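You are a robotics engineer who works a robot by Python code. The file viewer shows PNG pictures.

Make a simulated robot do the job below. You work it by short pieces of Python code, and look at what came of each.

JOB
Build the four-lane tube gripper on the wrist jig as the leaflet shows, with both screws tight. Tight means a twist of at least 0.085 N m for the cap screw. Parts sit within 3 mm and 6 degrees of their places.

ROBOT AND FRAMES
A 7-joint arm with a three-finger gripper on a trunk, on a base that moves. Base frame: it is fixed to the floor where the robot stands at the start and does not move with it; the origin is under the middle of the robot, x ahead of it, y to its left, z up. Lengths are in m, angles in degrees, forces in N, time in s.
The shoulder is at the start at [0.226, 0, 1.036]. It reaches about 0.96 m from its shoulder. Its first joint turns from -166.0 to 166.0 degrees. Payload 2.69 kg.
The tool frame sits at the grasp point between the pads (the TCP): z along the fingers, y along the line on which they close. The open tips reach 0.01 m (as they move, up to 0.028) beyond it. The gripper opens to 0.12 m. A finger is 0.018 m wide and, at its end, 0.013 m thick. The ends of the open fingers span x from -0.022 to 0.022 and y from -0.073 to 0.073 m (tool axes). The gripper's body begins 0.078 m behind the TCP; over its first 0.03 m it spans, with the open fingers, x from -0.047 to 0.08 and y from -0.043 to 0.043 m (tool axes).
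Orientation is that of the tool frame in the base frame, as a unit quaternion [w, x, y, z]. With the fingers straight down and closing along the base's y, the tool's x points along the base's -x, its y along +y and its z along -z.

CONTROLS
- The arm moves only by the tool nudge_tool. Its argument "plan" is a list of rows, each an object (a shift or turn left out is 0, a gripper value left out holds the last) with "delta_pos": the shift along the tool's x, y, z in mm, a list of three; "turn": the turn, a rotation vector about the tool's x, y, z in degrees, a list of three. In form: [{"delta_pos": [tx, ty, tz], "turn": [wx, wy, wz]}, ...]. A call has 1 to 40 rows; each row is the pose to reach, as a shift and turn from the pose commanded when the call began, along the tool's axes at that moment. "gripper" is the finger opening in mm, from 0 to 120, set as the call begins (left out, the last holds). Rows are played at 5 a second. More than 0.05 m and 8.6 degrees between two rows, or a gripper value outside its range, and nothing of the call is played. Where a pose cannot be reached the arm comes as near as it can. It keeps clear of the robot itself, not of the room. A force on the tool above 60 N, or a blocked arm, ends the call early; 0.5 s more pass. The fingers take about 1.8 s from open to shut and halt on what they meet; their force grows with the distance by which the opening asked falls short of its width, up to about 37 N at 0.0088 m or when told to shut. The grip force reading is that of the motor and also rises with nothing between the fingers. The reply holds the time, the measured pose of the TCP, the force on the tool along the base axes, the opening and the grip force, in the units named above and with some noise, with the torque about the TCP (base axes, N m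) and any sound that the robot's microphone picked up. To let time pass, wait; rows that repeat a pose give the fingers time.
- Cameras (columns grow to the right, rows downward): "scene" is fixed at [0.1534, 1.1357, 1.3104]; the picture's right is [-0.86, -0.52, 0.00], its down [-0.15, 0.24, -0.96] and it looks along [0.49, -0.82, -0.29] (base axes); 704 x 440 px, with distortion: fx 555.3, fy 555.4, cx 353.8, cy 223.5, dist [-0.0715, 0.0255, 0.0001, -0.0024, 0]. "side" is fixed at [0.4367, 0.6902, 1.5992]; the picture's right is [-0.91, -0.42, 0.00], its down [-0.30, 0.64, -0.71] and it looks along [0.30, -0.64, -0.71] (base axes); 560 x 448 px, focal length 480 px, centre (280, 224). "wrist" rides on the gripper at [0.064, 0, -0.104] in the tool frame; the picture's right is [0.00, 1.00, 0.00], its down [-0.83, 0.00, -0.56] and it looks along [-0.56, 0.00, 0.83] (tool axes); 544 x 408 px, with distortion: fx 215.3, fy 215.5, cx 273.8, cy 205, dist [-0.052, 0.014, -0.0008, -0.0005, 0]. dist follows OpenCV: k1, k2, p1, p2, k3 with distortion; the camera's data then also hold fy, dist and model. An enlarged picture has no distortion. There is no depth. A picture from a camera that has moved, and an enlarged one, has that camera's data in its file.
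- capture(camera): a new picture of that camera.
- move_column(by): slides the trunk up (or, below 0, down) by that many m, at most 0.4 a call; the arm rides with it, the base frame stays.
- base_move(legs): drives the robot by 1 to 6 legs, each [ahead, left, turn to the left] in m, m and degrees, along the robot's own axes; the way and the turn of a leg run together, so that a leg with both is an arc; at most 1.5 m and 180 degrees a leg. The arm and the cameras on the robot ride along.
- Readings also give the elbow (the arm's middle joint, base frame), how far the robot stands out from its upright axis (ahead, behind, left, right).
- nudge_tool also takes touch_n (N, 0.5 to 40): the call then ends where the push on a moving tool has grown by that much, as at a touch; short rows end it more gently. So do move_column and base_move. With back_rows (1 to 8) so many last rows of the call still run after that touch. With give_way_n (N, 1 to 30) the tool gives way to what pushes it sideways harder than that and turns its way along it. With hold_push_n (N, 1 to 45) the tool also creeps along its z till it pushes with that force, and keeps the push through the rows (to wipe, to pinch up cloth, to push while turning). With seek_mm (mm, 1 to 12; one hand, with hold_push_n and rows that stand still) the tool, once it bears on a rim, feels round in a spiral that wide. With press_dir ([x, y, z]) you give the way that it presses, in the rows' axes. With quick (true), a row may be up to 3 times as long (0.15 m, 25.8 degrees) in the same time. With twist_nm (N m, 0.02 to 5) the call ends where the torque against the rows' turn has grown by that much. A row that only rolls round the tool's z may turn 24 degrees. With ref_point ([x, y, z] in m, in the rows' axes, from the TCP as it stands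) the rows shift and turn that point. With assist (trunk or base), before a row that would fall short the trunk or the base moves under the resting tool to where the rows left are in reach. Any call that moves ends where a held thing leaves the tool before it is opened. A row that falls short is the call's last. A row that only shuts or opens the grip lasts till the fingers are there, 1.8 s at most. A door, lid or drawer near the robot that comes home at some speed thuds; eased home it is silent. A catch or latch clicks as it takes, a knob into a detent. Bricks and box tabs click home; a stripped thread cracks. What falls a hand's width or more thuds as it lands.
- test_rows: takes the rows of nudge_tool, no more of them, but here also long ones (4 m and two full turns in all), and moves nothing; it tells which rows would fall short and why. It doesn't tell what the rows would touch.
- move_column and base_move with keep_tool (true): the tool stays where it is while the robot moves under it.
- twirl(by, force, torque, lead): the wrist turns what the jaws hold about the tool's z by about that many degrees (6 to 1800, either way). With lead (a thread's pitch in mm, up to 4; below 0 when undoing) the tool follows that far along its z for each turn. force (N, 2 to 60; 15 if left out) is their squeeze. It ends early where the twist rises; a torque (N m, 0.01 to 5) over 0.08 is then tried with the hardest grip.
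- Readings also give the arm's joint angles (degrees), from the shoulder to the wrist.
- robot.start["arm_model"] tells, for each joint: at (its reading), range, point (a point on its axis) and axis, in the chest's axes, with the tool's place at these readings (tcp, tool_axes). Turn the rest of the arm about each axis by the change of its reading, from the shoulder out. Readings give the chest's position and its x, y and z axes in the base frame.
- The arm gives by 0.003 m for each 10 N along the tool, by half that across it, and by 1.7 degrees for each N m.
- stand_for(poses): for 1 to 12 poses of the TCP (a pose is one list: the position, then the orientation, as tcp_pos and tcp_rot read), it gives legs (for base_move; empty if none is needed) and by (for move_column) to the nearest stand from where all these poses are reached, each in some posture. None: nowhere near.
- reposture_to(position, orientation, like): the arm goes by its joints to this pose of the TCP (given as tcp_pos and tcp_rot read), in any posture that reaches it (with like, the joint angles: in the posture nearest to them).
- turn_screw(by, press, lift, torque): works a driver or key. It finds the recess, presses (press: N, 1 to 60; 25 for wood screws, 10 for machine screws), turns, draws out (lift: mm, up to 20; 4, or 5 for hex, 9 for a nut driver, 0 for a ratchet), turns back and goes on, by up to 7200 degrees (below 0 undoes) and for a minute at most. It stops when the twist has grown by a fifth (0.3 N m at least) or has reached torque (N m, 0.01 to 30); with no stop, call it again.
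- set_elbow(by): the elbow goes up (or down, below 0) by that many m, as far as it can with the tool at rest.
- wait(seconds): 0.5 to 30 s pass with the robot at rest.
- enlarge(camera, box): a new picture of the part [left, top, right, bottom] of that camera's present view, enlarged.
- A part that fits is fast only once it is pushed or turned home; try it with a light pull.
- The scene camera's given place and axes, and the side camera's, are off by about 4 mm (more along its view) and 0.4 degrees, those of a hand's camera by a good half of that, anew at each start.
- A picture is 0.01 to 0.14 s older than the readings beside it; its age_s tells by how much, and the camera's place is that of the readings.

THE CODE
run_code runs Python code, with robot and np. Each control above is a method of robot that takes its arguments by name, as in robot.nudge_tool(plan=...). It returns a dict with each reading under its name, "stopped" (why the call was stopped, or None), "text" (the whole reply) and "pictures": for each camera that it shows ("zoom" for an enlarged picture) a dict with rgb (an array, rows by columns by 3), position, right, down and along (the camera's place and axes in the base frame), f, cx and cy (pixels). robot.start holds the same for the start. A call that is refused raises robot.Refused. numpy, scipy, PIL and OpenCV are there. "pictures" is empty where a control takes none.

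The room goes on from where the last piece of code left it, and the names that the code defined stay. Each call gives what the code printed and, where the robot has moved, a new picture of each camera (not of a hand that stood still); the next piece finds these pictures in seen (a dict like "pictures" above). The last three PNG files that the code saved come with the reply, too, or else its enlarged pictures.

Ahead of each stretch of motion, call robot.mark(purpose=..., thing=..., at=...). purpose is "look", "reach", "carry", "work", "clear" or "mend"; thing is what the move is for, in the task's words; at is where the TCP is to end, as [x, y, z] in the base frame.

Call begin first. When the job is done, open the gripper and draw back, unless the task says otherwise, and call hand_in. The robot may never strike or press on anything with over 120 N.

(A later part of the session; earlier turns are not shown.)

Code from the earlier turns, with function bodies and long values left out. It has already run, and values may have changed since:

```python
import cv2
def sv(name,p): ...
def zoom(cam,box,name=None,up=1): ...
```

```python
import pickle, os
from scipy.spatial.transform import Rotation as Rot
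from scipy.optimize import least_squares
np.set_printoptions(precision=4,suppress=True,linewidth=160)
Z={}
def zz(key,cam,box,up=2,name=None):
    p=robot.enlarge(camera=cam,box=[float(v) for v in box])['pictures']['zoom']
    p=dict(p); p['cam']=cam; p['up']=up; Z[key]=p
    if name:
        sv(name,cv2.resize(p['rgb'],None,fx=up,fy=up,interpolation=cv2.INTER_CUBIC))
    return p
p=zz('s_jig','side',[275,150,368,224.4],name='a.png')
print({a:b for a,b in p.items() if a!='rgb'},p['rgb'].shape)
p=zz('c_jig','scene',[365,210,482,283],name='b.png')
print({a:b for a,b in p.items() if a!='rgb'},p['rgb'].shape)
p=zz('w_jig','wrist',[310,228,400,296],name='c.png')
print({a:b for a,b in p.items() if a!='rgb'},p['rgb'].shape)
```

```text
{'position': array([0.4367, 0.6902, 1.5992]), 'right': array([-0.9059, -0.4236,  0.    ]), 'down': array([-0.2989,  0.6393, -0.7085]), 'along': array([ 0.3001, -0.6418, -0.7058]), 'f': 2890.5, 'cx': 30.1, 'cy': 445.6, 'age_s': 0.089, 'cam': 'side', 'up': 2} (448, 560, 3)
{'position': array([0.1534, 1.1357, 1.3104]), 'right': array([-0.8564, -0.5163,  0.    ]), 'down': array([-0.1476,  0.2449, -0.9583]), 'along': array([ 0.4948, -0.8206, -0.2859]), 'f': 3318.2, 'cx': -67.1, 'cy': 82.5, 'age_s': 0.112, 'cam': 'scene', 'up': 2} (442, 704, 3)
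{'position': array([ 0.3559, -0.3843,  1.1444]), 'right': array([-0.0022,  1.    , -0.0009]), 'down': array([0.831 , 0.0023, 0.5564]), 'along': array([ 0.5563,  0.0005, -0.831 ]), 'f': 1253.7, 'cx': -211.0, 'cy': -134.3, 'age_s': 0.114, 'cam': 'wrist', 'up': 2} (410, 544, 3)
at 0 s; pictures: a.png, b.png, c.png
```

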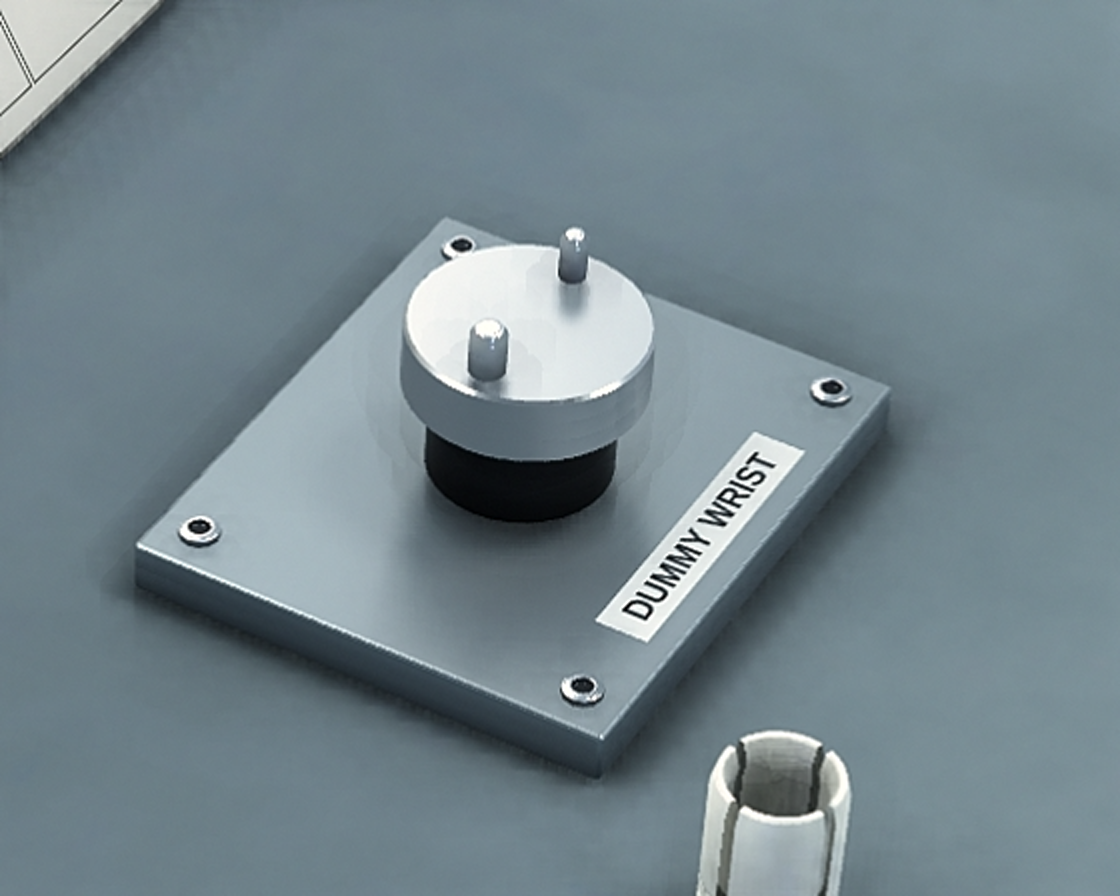

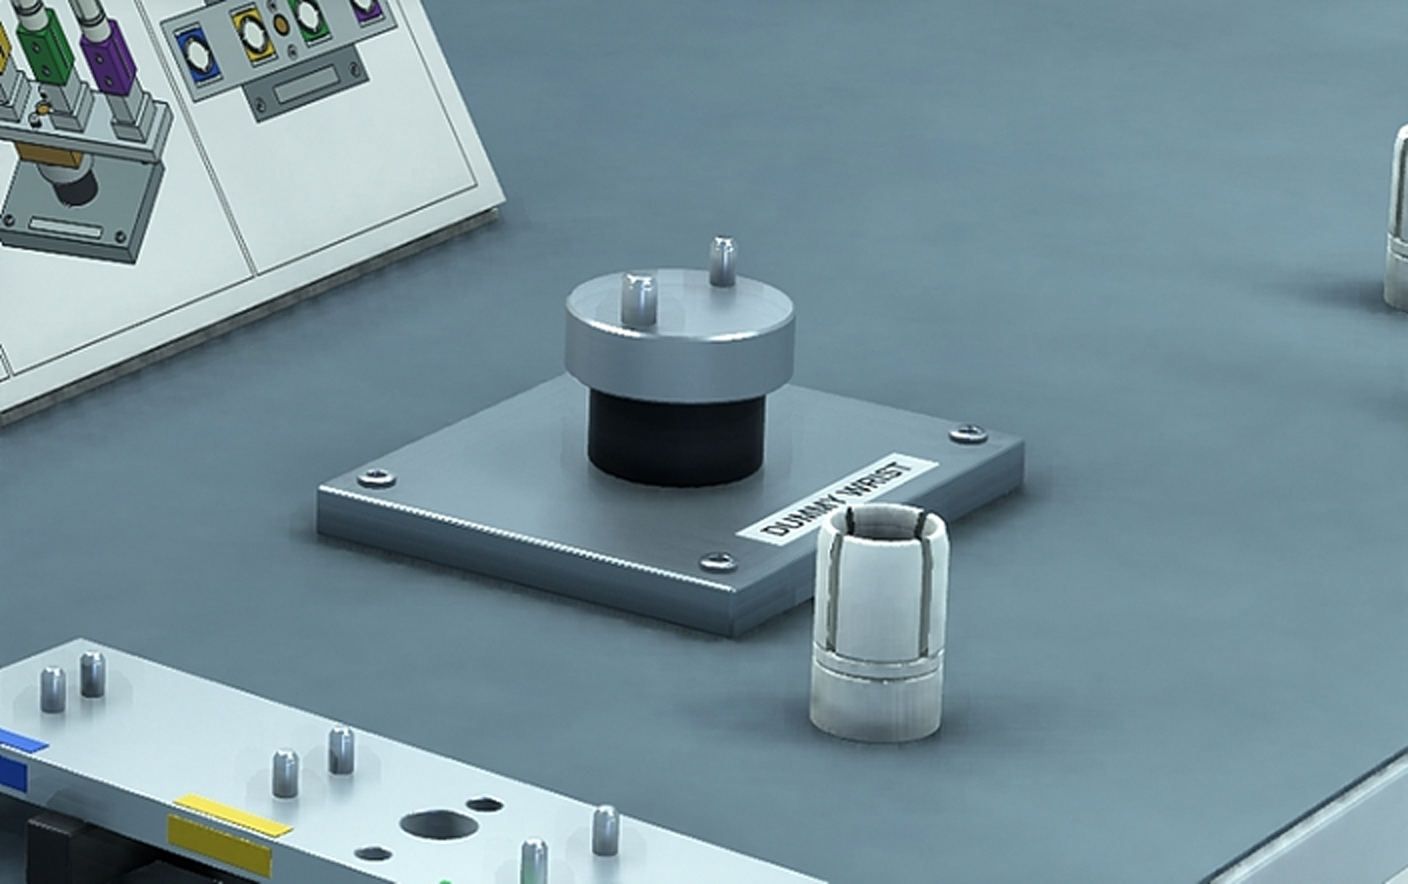

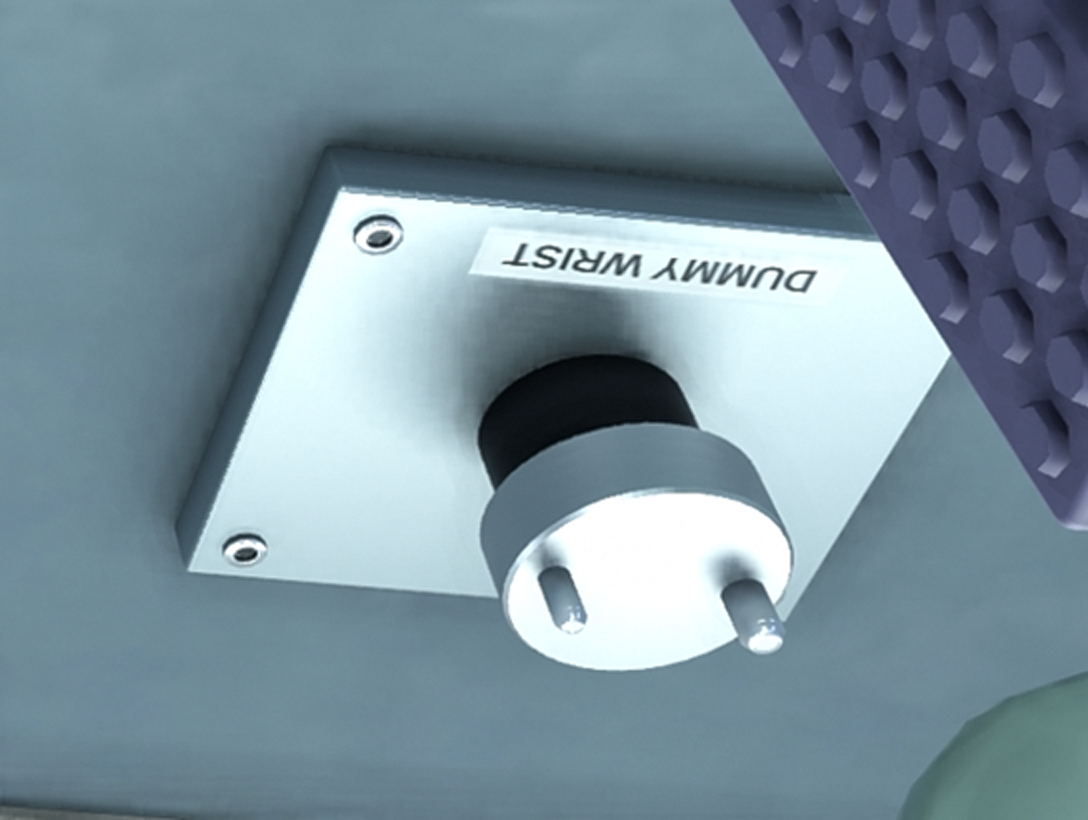

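```python
def ray(p,uv):
    up=p.get('up',1)
    u=(uv[0]+.5)/up-.5; v=(uv[1]+.5)/up-.5
    d=p['along']+p['right']*(u-p['cx'])/p['f']+p['down']*(v-p['cy'])/p['f']
    return np.array(p['position'],float),d/np.linalg.norm(d)
def tri(*obs):
    A=np.zeros((3,3));b=np.zeros(3);rs=[]
    for k,uv in obs:
        o,d=ray(Z[k],uv);M=np.eye(3)-np.outer(d,d);A+=M;b+=M@o;rs.append((o,M))
    x=np.linalg.solve(A,b)
    return x,[round(1000*np.linalg.norm(M@(x-o)),1) for o,M in rs]
def onz(k,uv,z):
    o,d=ray(Z[k],uv);return o+d*(z-o[2])/d[2]
print('FR',tri(('s_jig',(891,388)),('c_jig',(1025,440)),('w_jig',(341,187))))
print('FL',tri(('s_jig',(601,738)),('c_jig',(735,592))))
print('BL',tri(('s_jig',(135,545)),('c_jig',(317,487))))
print('BR',tri(('s_jig',(446,217)),('w_jig',(189,571))))
print('FLb',tri(('s_jig',(599,779)),('c_jig',(734,638))))
print('BLb',tri(('s_jig',(135,586)),('c_jig',(317,531))))
print('FRb',tri(('s_jig',(886,427)),('c_jig',(1023,482)),('w_jig',(328,148))))
print('pinbig',tri(('s_jig',(489,328)),('c_jig',(640,276)),('w_jig',(766,643))))
print('pinsm',tri(('s_jig',(574,233)),('c_jig',(723,238)),('w_jig',(572,626))))
p=zz('s_blk','side',[103,255,196,329.4],name='a.png')
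p=zz('c_blk','scene',[205,255,322,328],name='b.png')
```

```text
FR (array([ 0.6765, -0.2443,  0.8099]), [np.float64(3.6), np.float64(3.4), np.float64(2.3)])
FL (array([ 0.6899, -0.1111,  0.8128]), [np.float64(3.0), np.float64(3.0)])
BL (array([ 0.7972, -0.1231,  0.8138]), [np.float64(2.7), np.float64(2.7)])
BR (array([ 0.7869, -0.2568,  0.8087]), [np.float64(1.9), np.float64(1.9)])
FLb (array([ 0.6893, -0.1101,  0.8027]), [np.float64(3.0), np.float64(3.0)])
BLb (array([ 0.7964, -0.1219,  0.8038]), [np.float64(2.8), np.float64(2.8)])
FRb (array([ 0.6764, -0.244 ,  0.7996]), [np.float64(3.7), np.float64(3.5), np.float64(2.4)])
pinbig (array([ 0.7409, -0.1693,  0.8595]), [np.float64(3.5), np.float64(3.2), np.float64(2.1)])
pinsm (array([ 0.7366, -0.2052,  0.8595]), [np.float64(3.5), np.float64(3.2), np.float64(1.9)])
at 0 s; pictures: a.png, b.png
```

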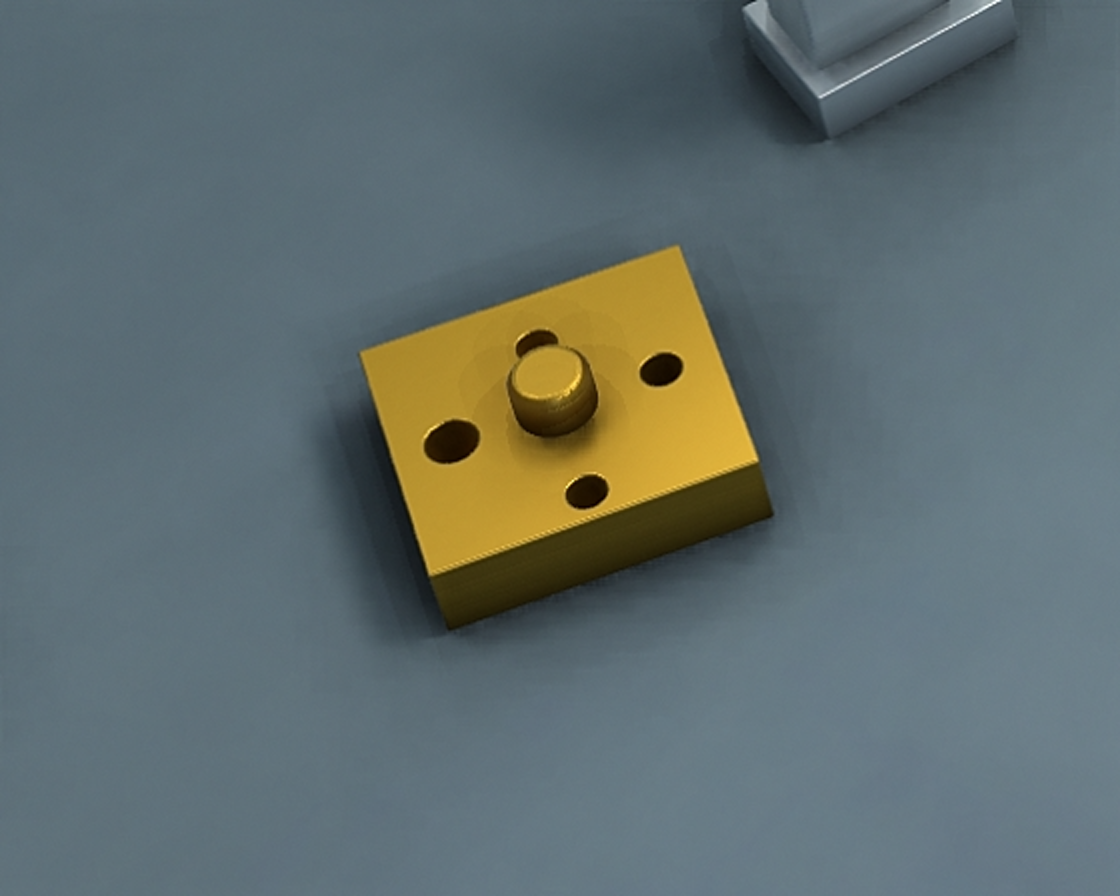

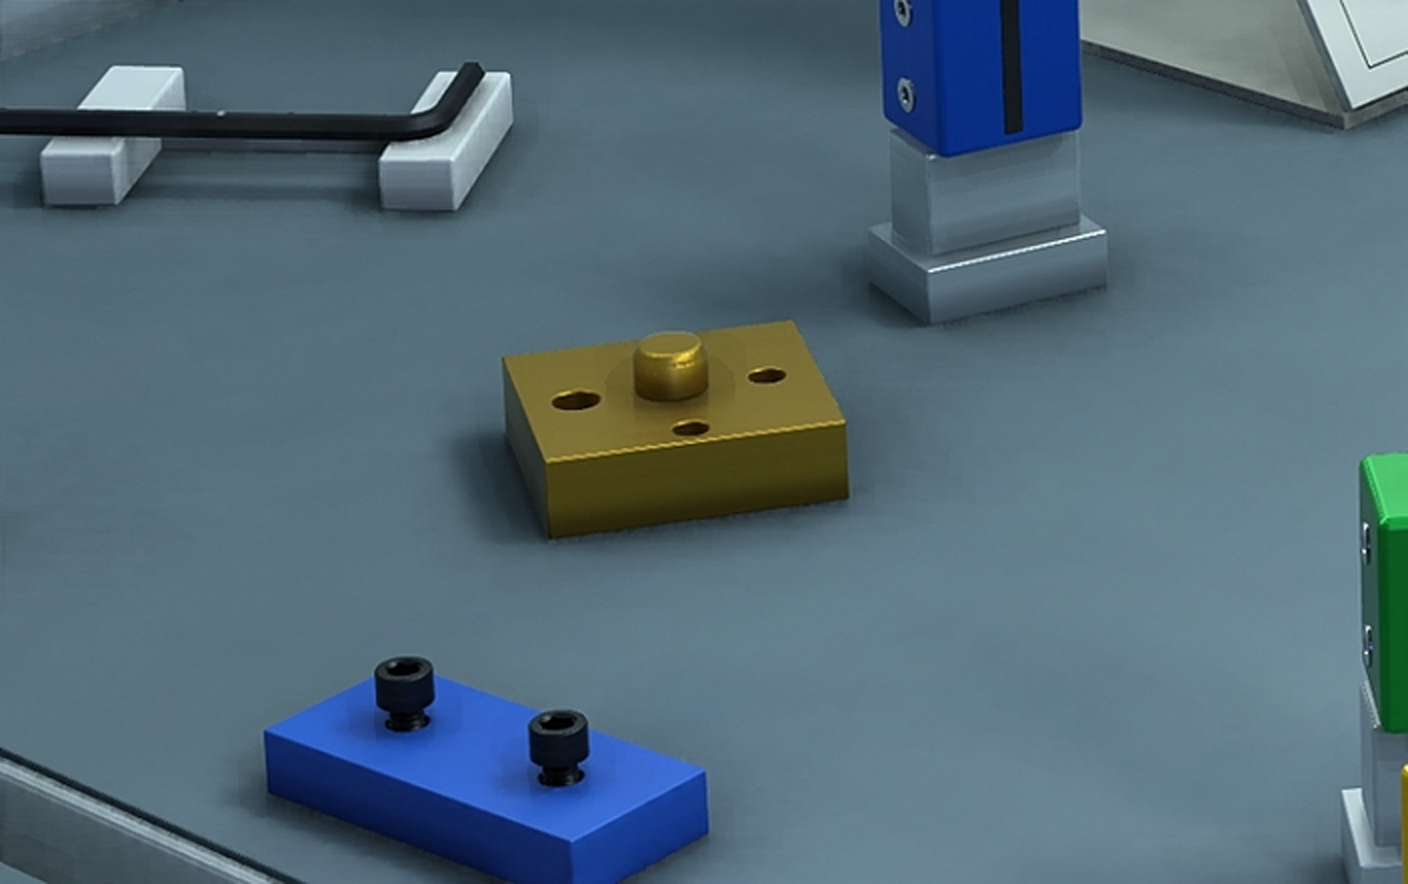

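```python
p=zz('s_bar','side',[245,220,362,313.6],name='a.png')
p=zz('c_bar','scene',[337,240,454,313],name='b.png')
p=zz('s_scr','side',[95,315,188,389.4],name='c.png')
```

```text
at 0 s; pictures: a.png, b.png, c.png
```

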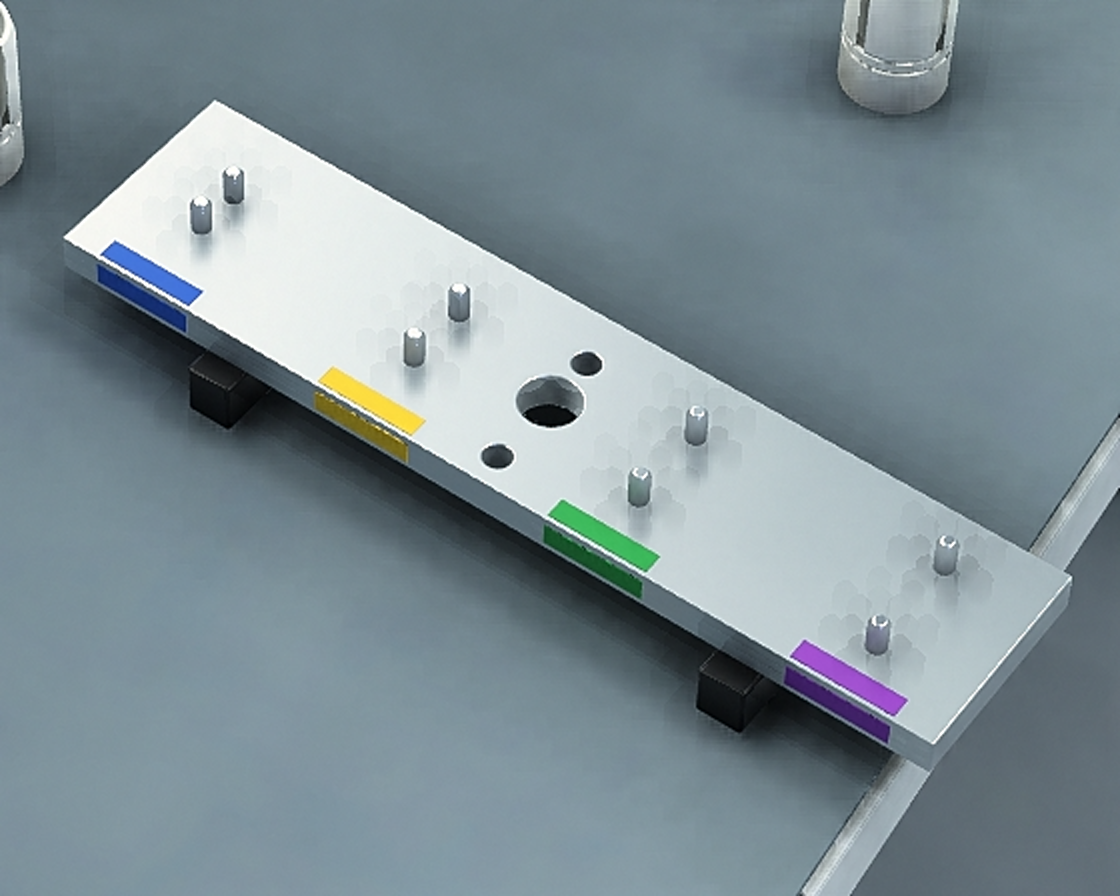

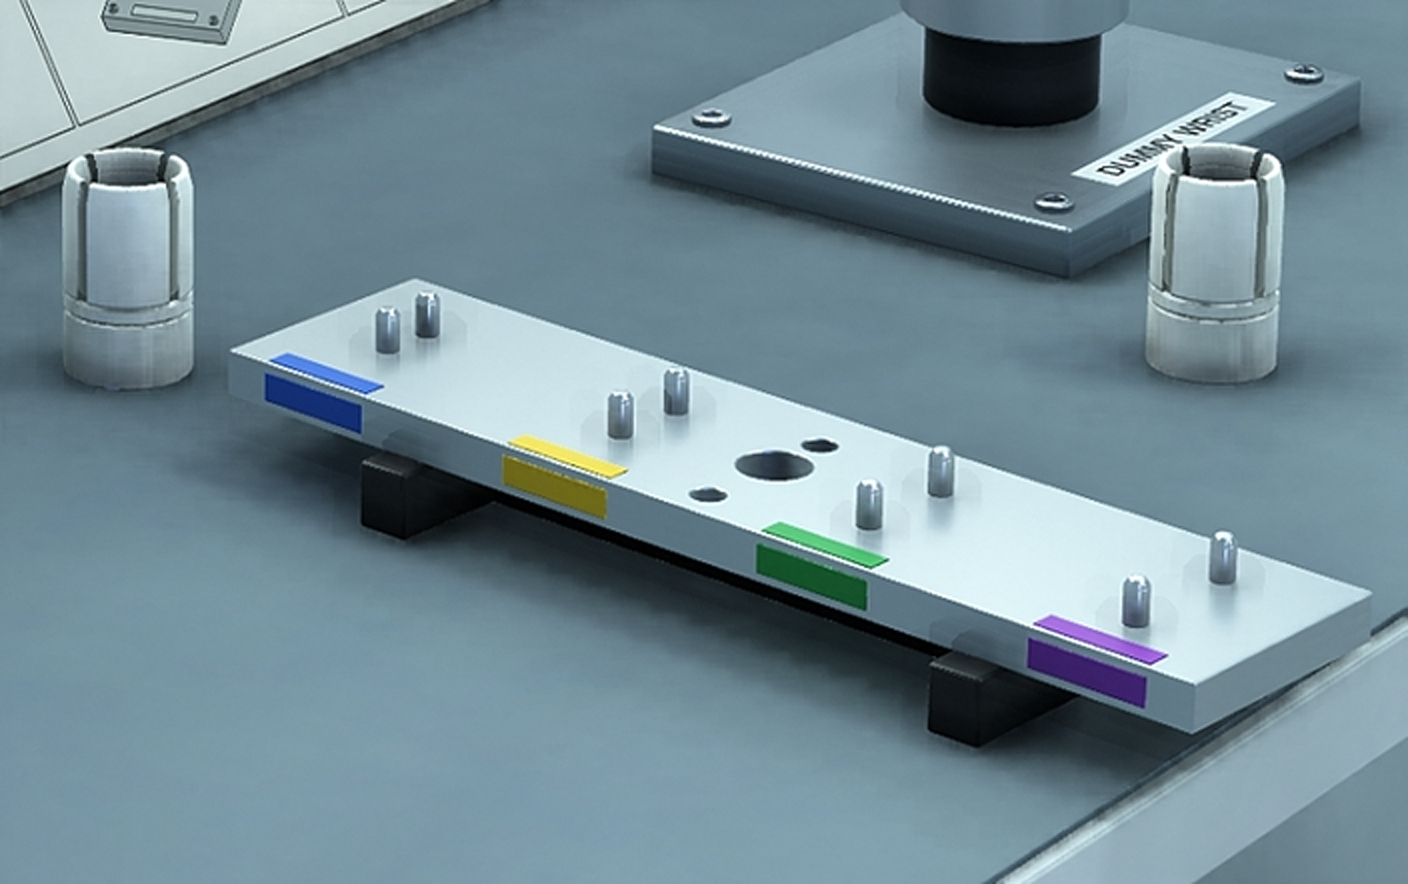

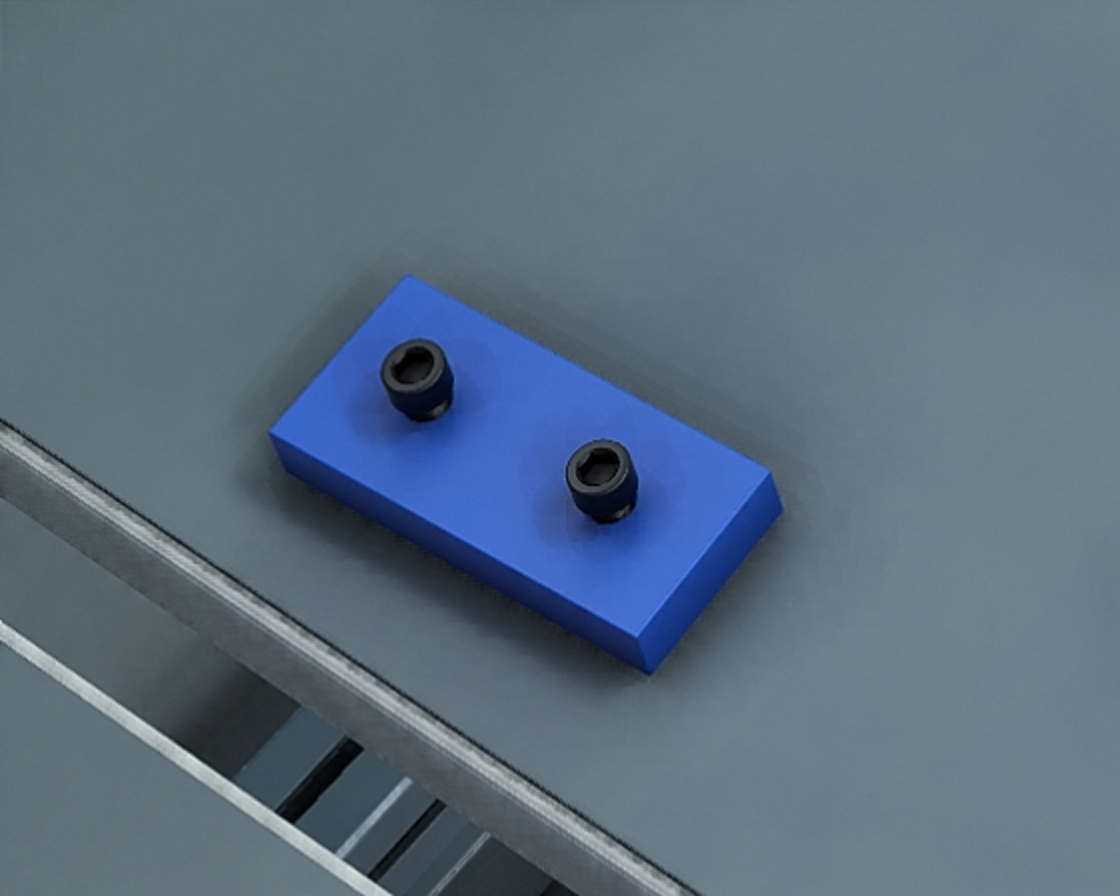

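```python
p=zz('s_gy','side',[175,322,300,422],name='a.png')
p=zz('c_gy','scene',[270,285,395,363],name='b.png')
p=zz('s_blu','side',[155,205,255,285],name='c.png')
```

```text
at 0 s; pictures: a.png, b.png, c.png
```

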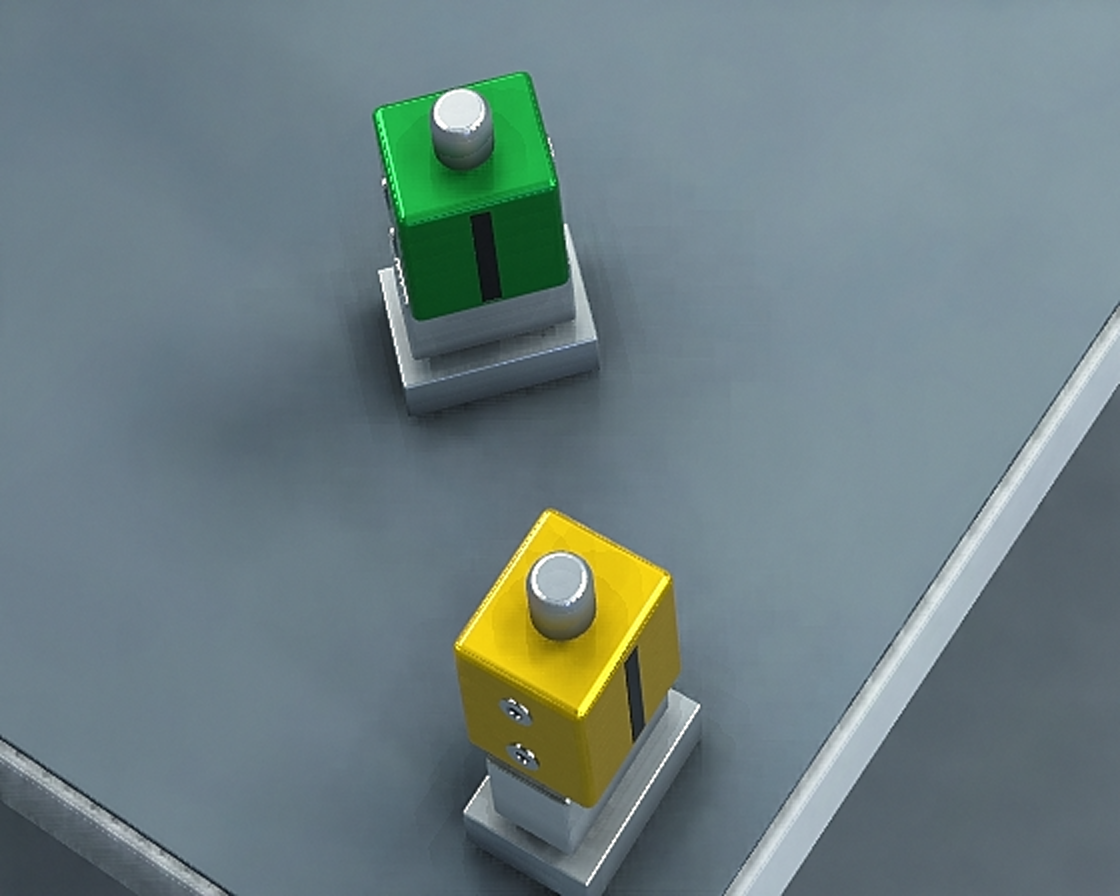

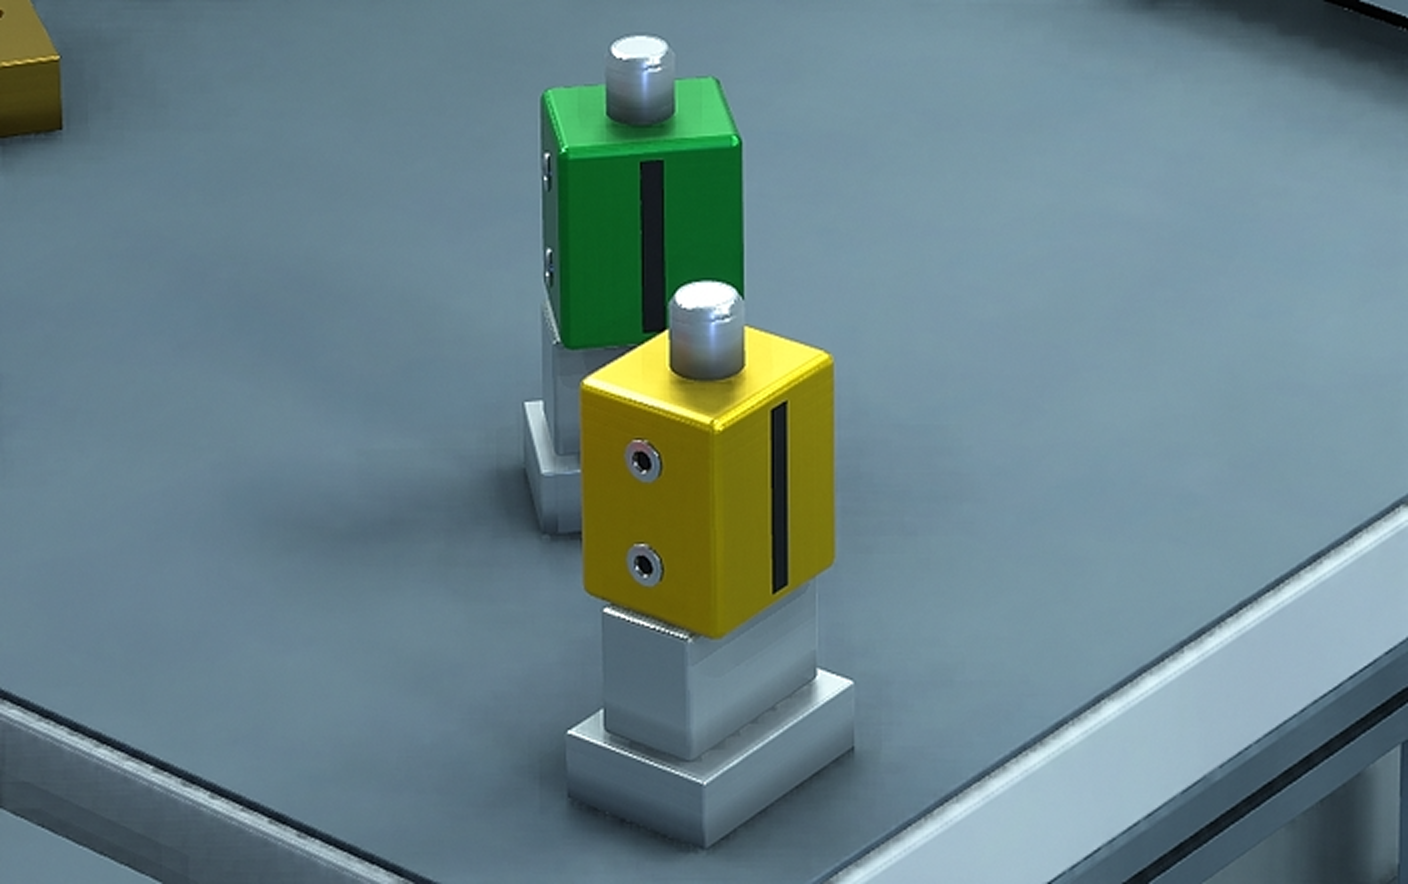

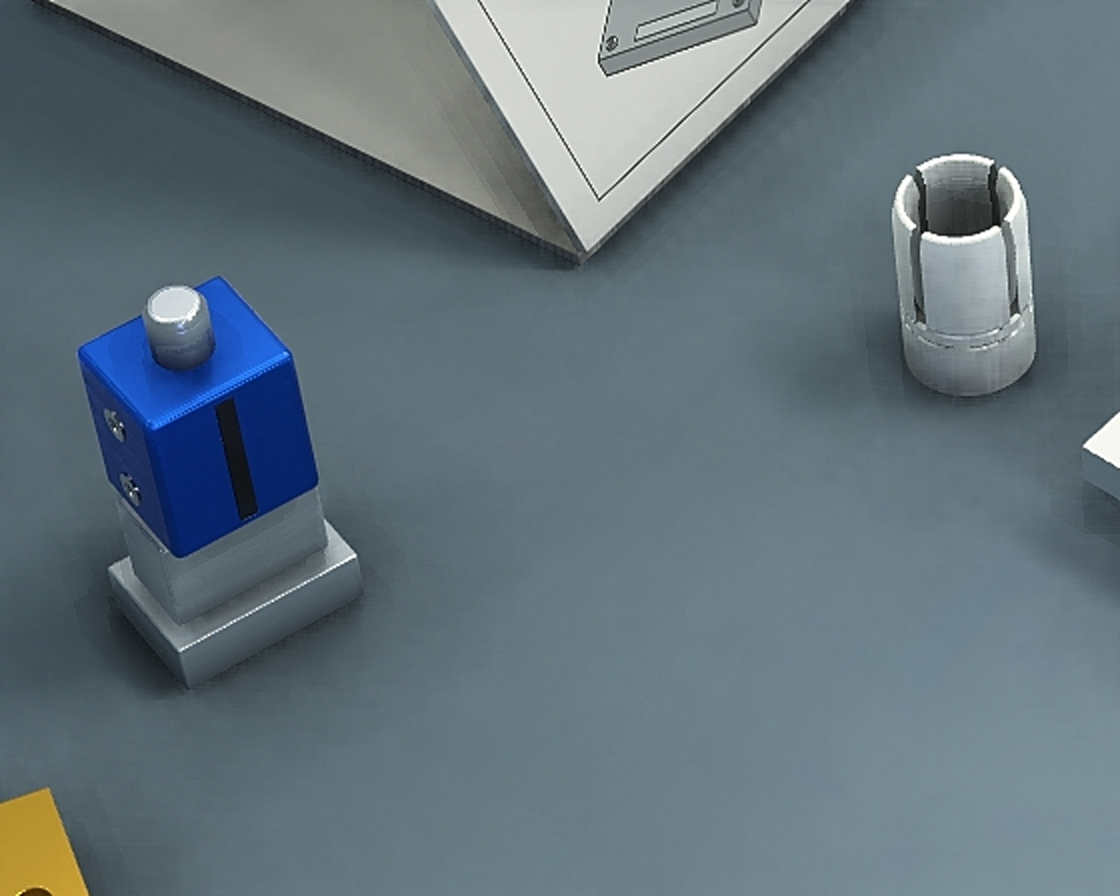

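```python
p=zz('c_blu','scene',[255,225,372,298],name='a.png')
p=zz('c_pur','scene',[420,200,537,273],name='b.png')
p=zz('w_pur','wrist',[228,185,318,253],name='c.png')
```

```text
at 0 s; pictures: a.png, b.png, c.png
```

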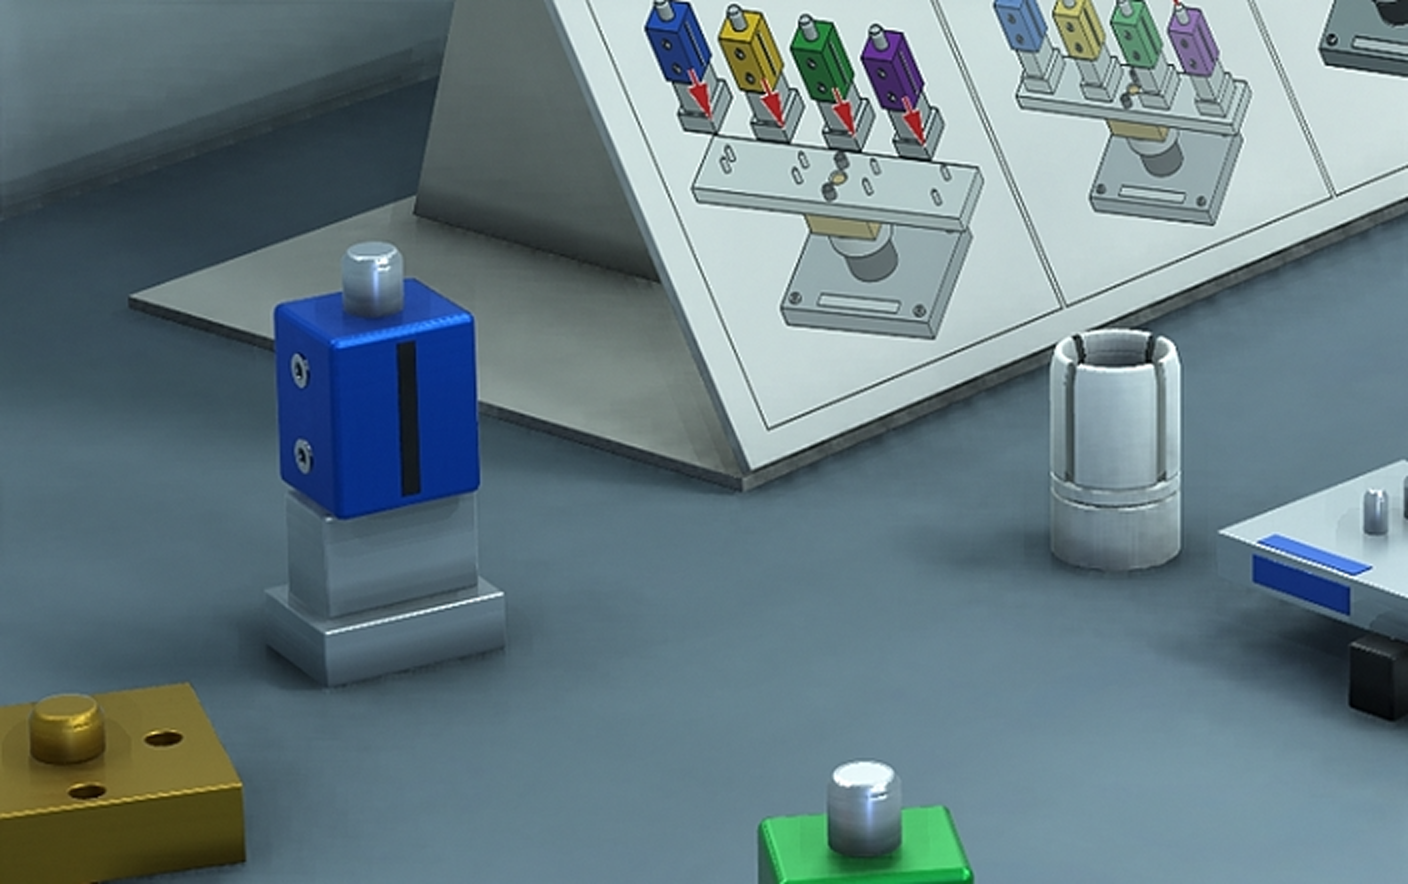

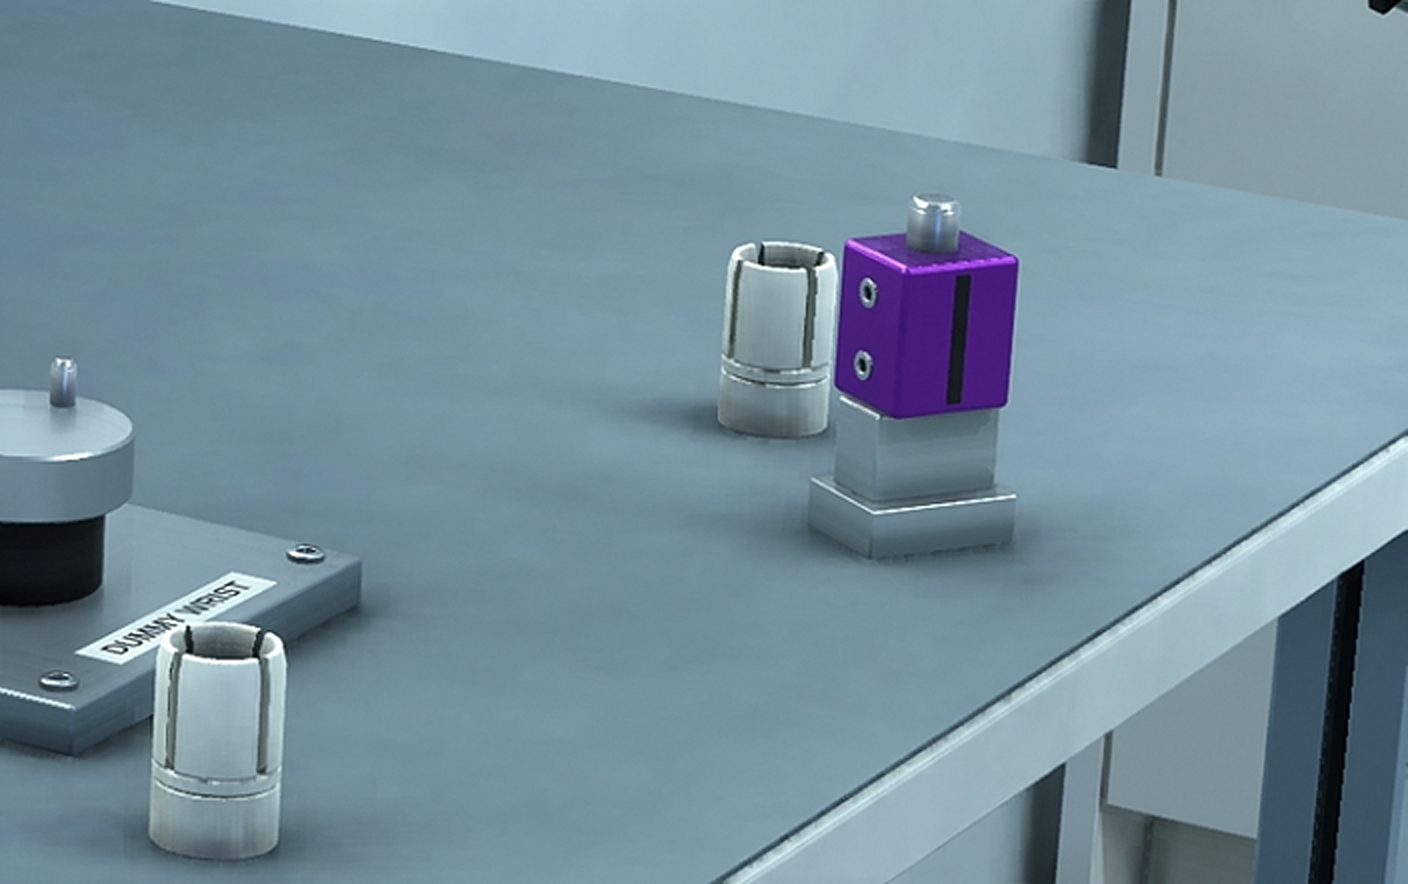

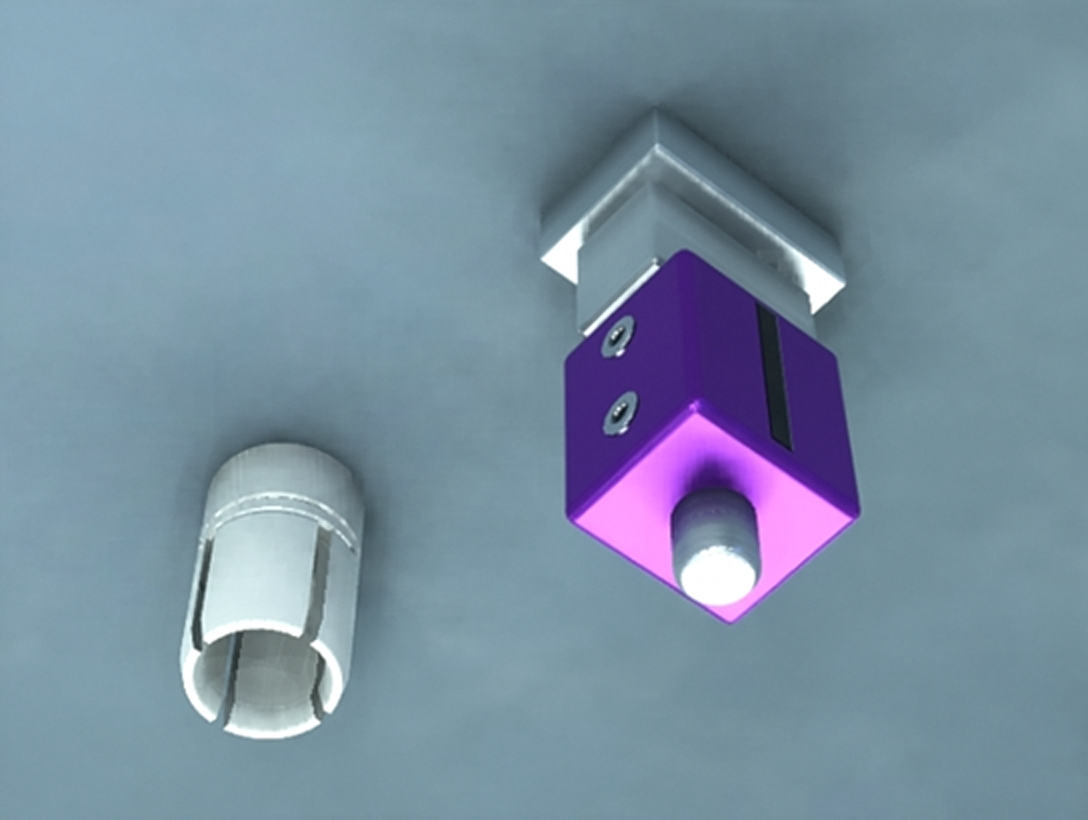

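```python
p=zz('c_key','scene',[170,250,302,332.5],name='a.png')
p=zz('s_key','side',[40,222,165,322],name='b.png')
p=zz('s_t2','side',[300,175,393,249.4],name='c.png')
```

```text
at 0 s; pictures: a.png, b.png, c.png
```

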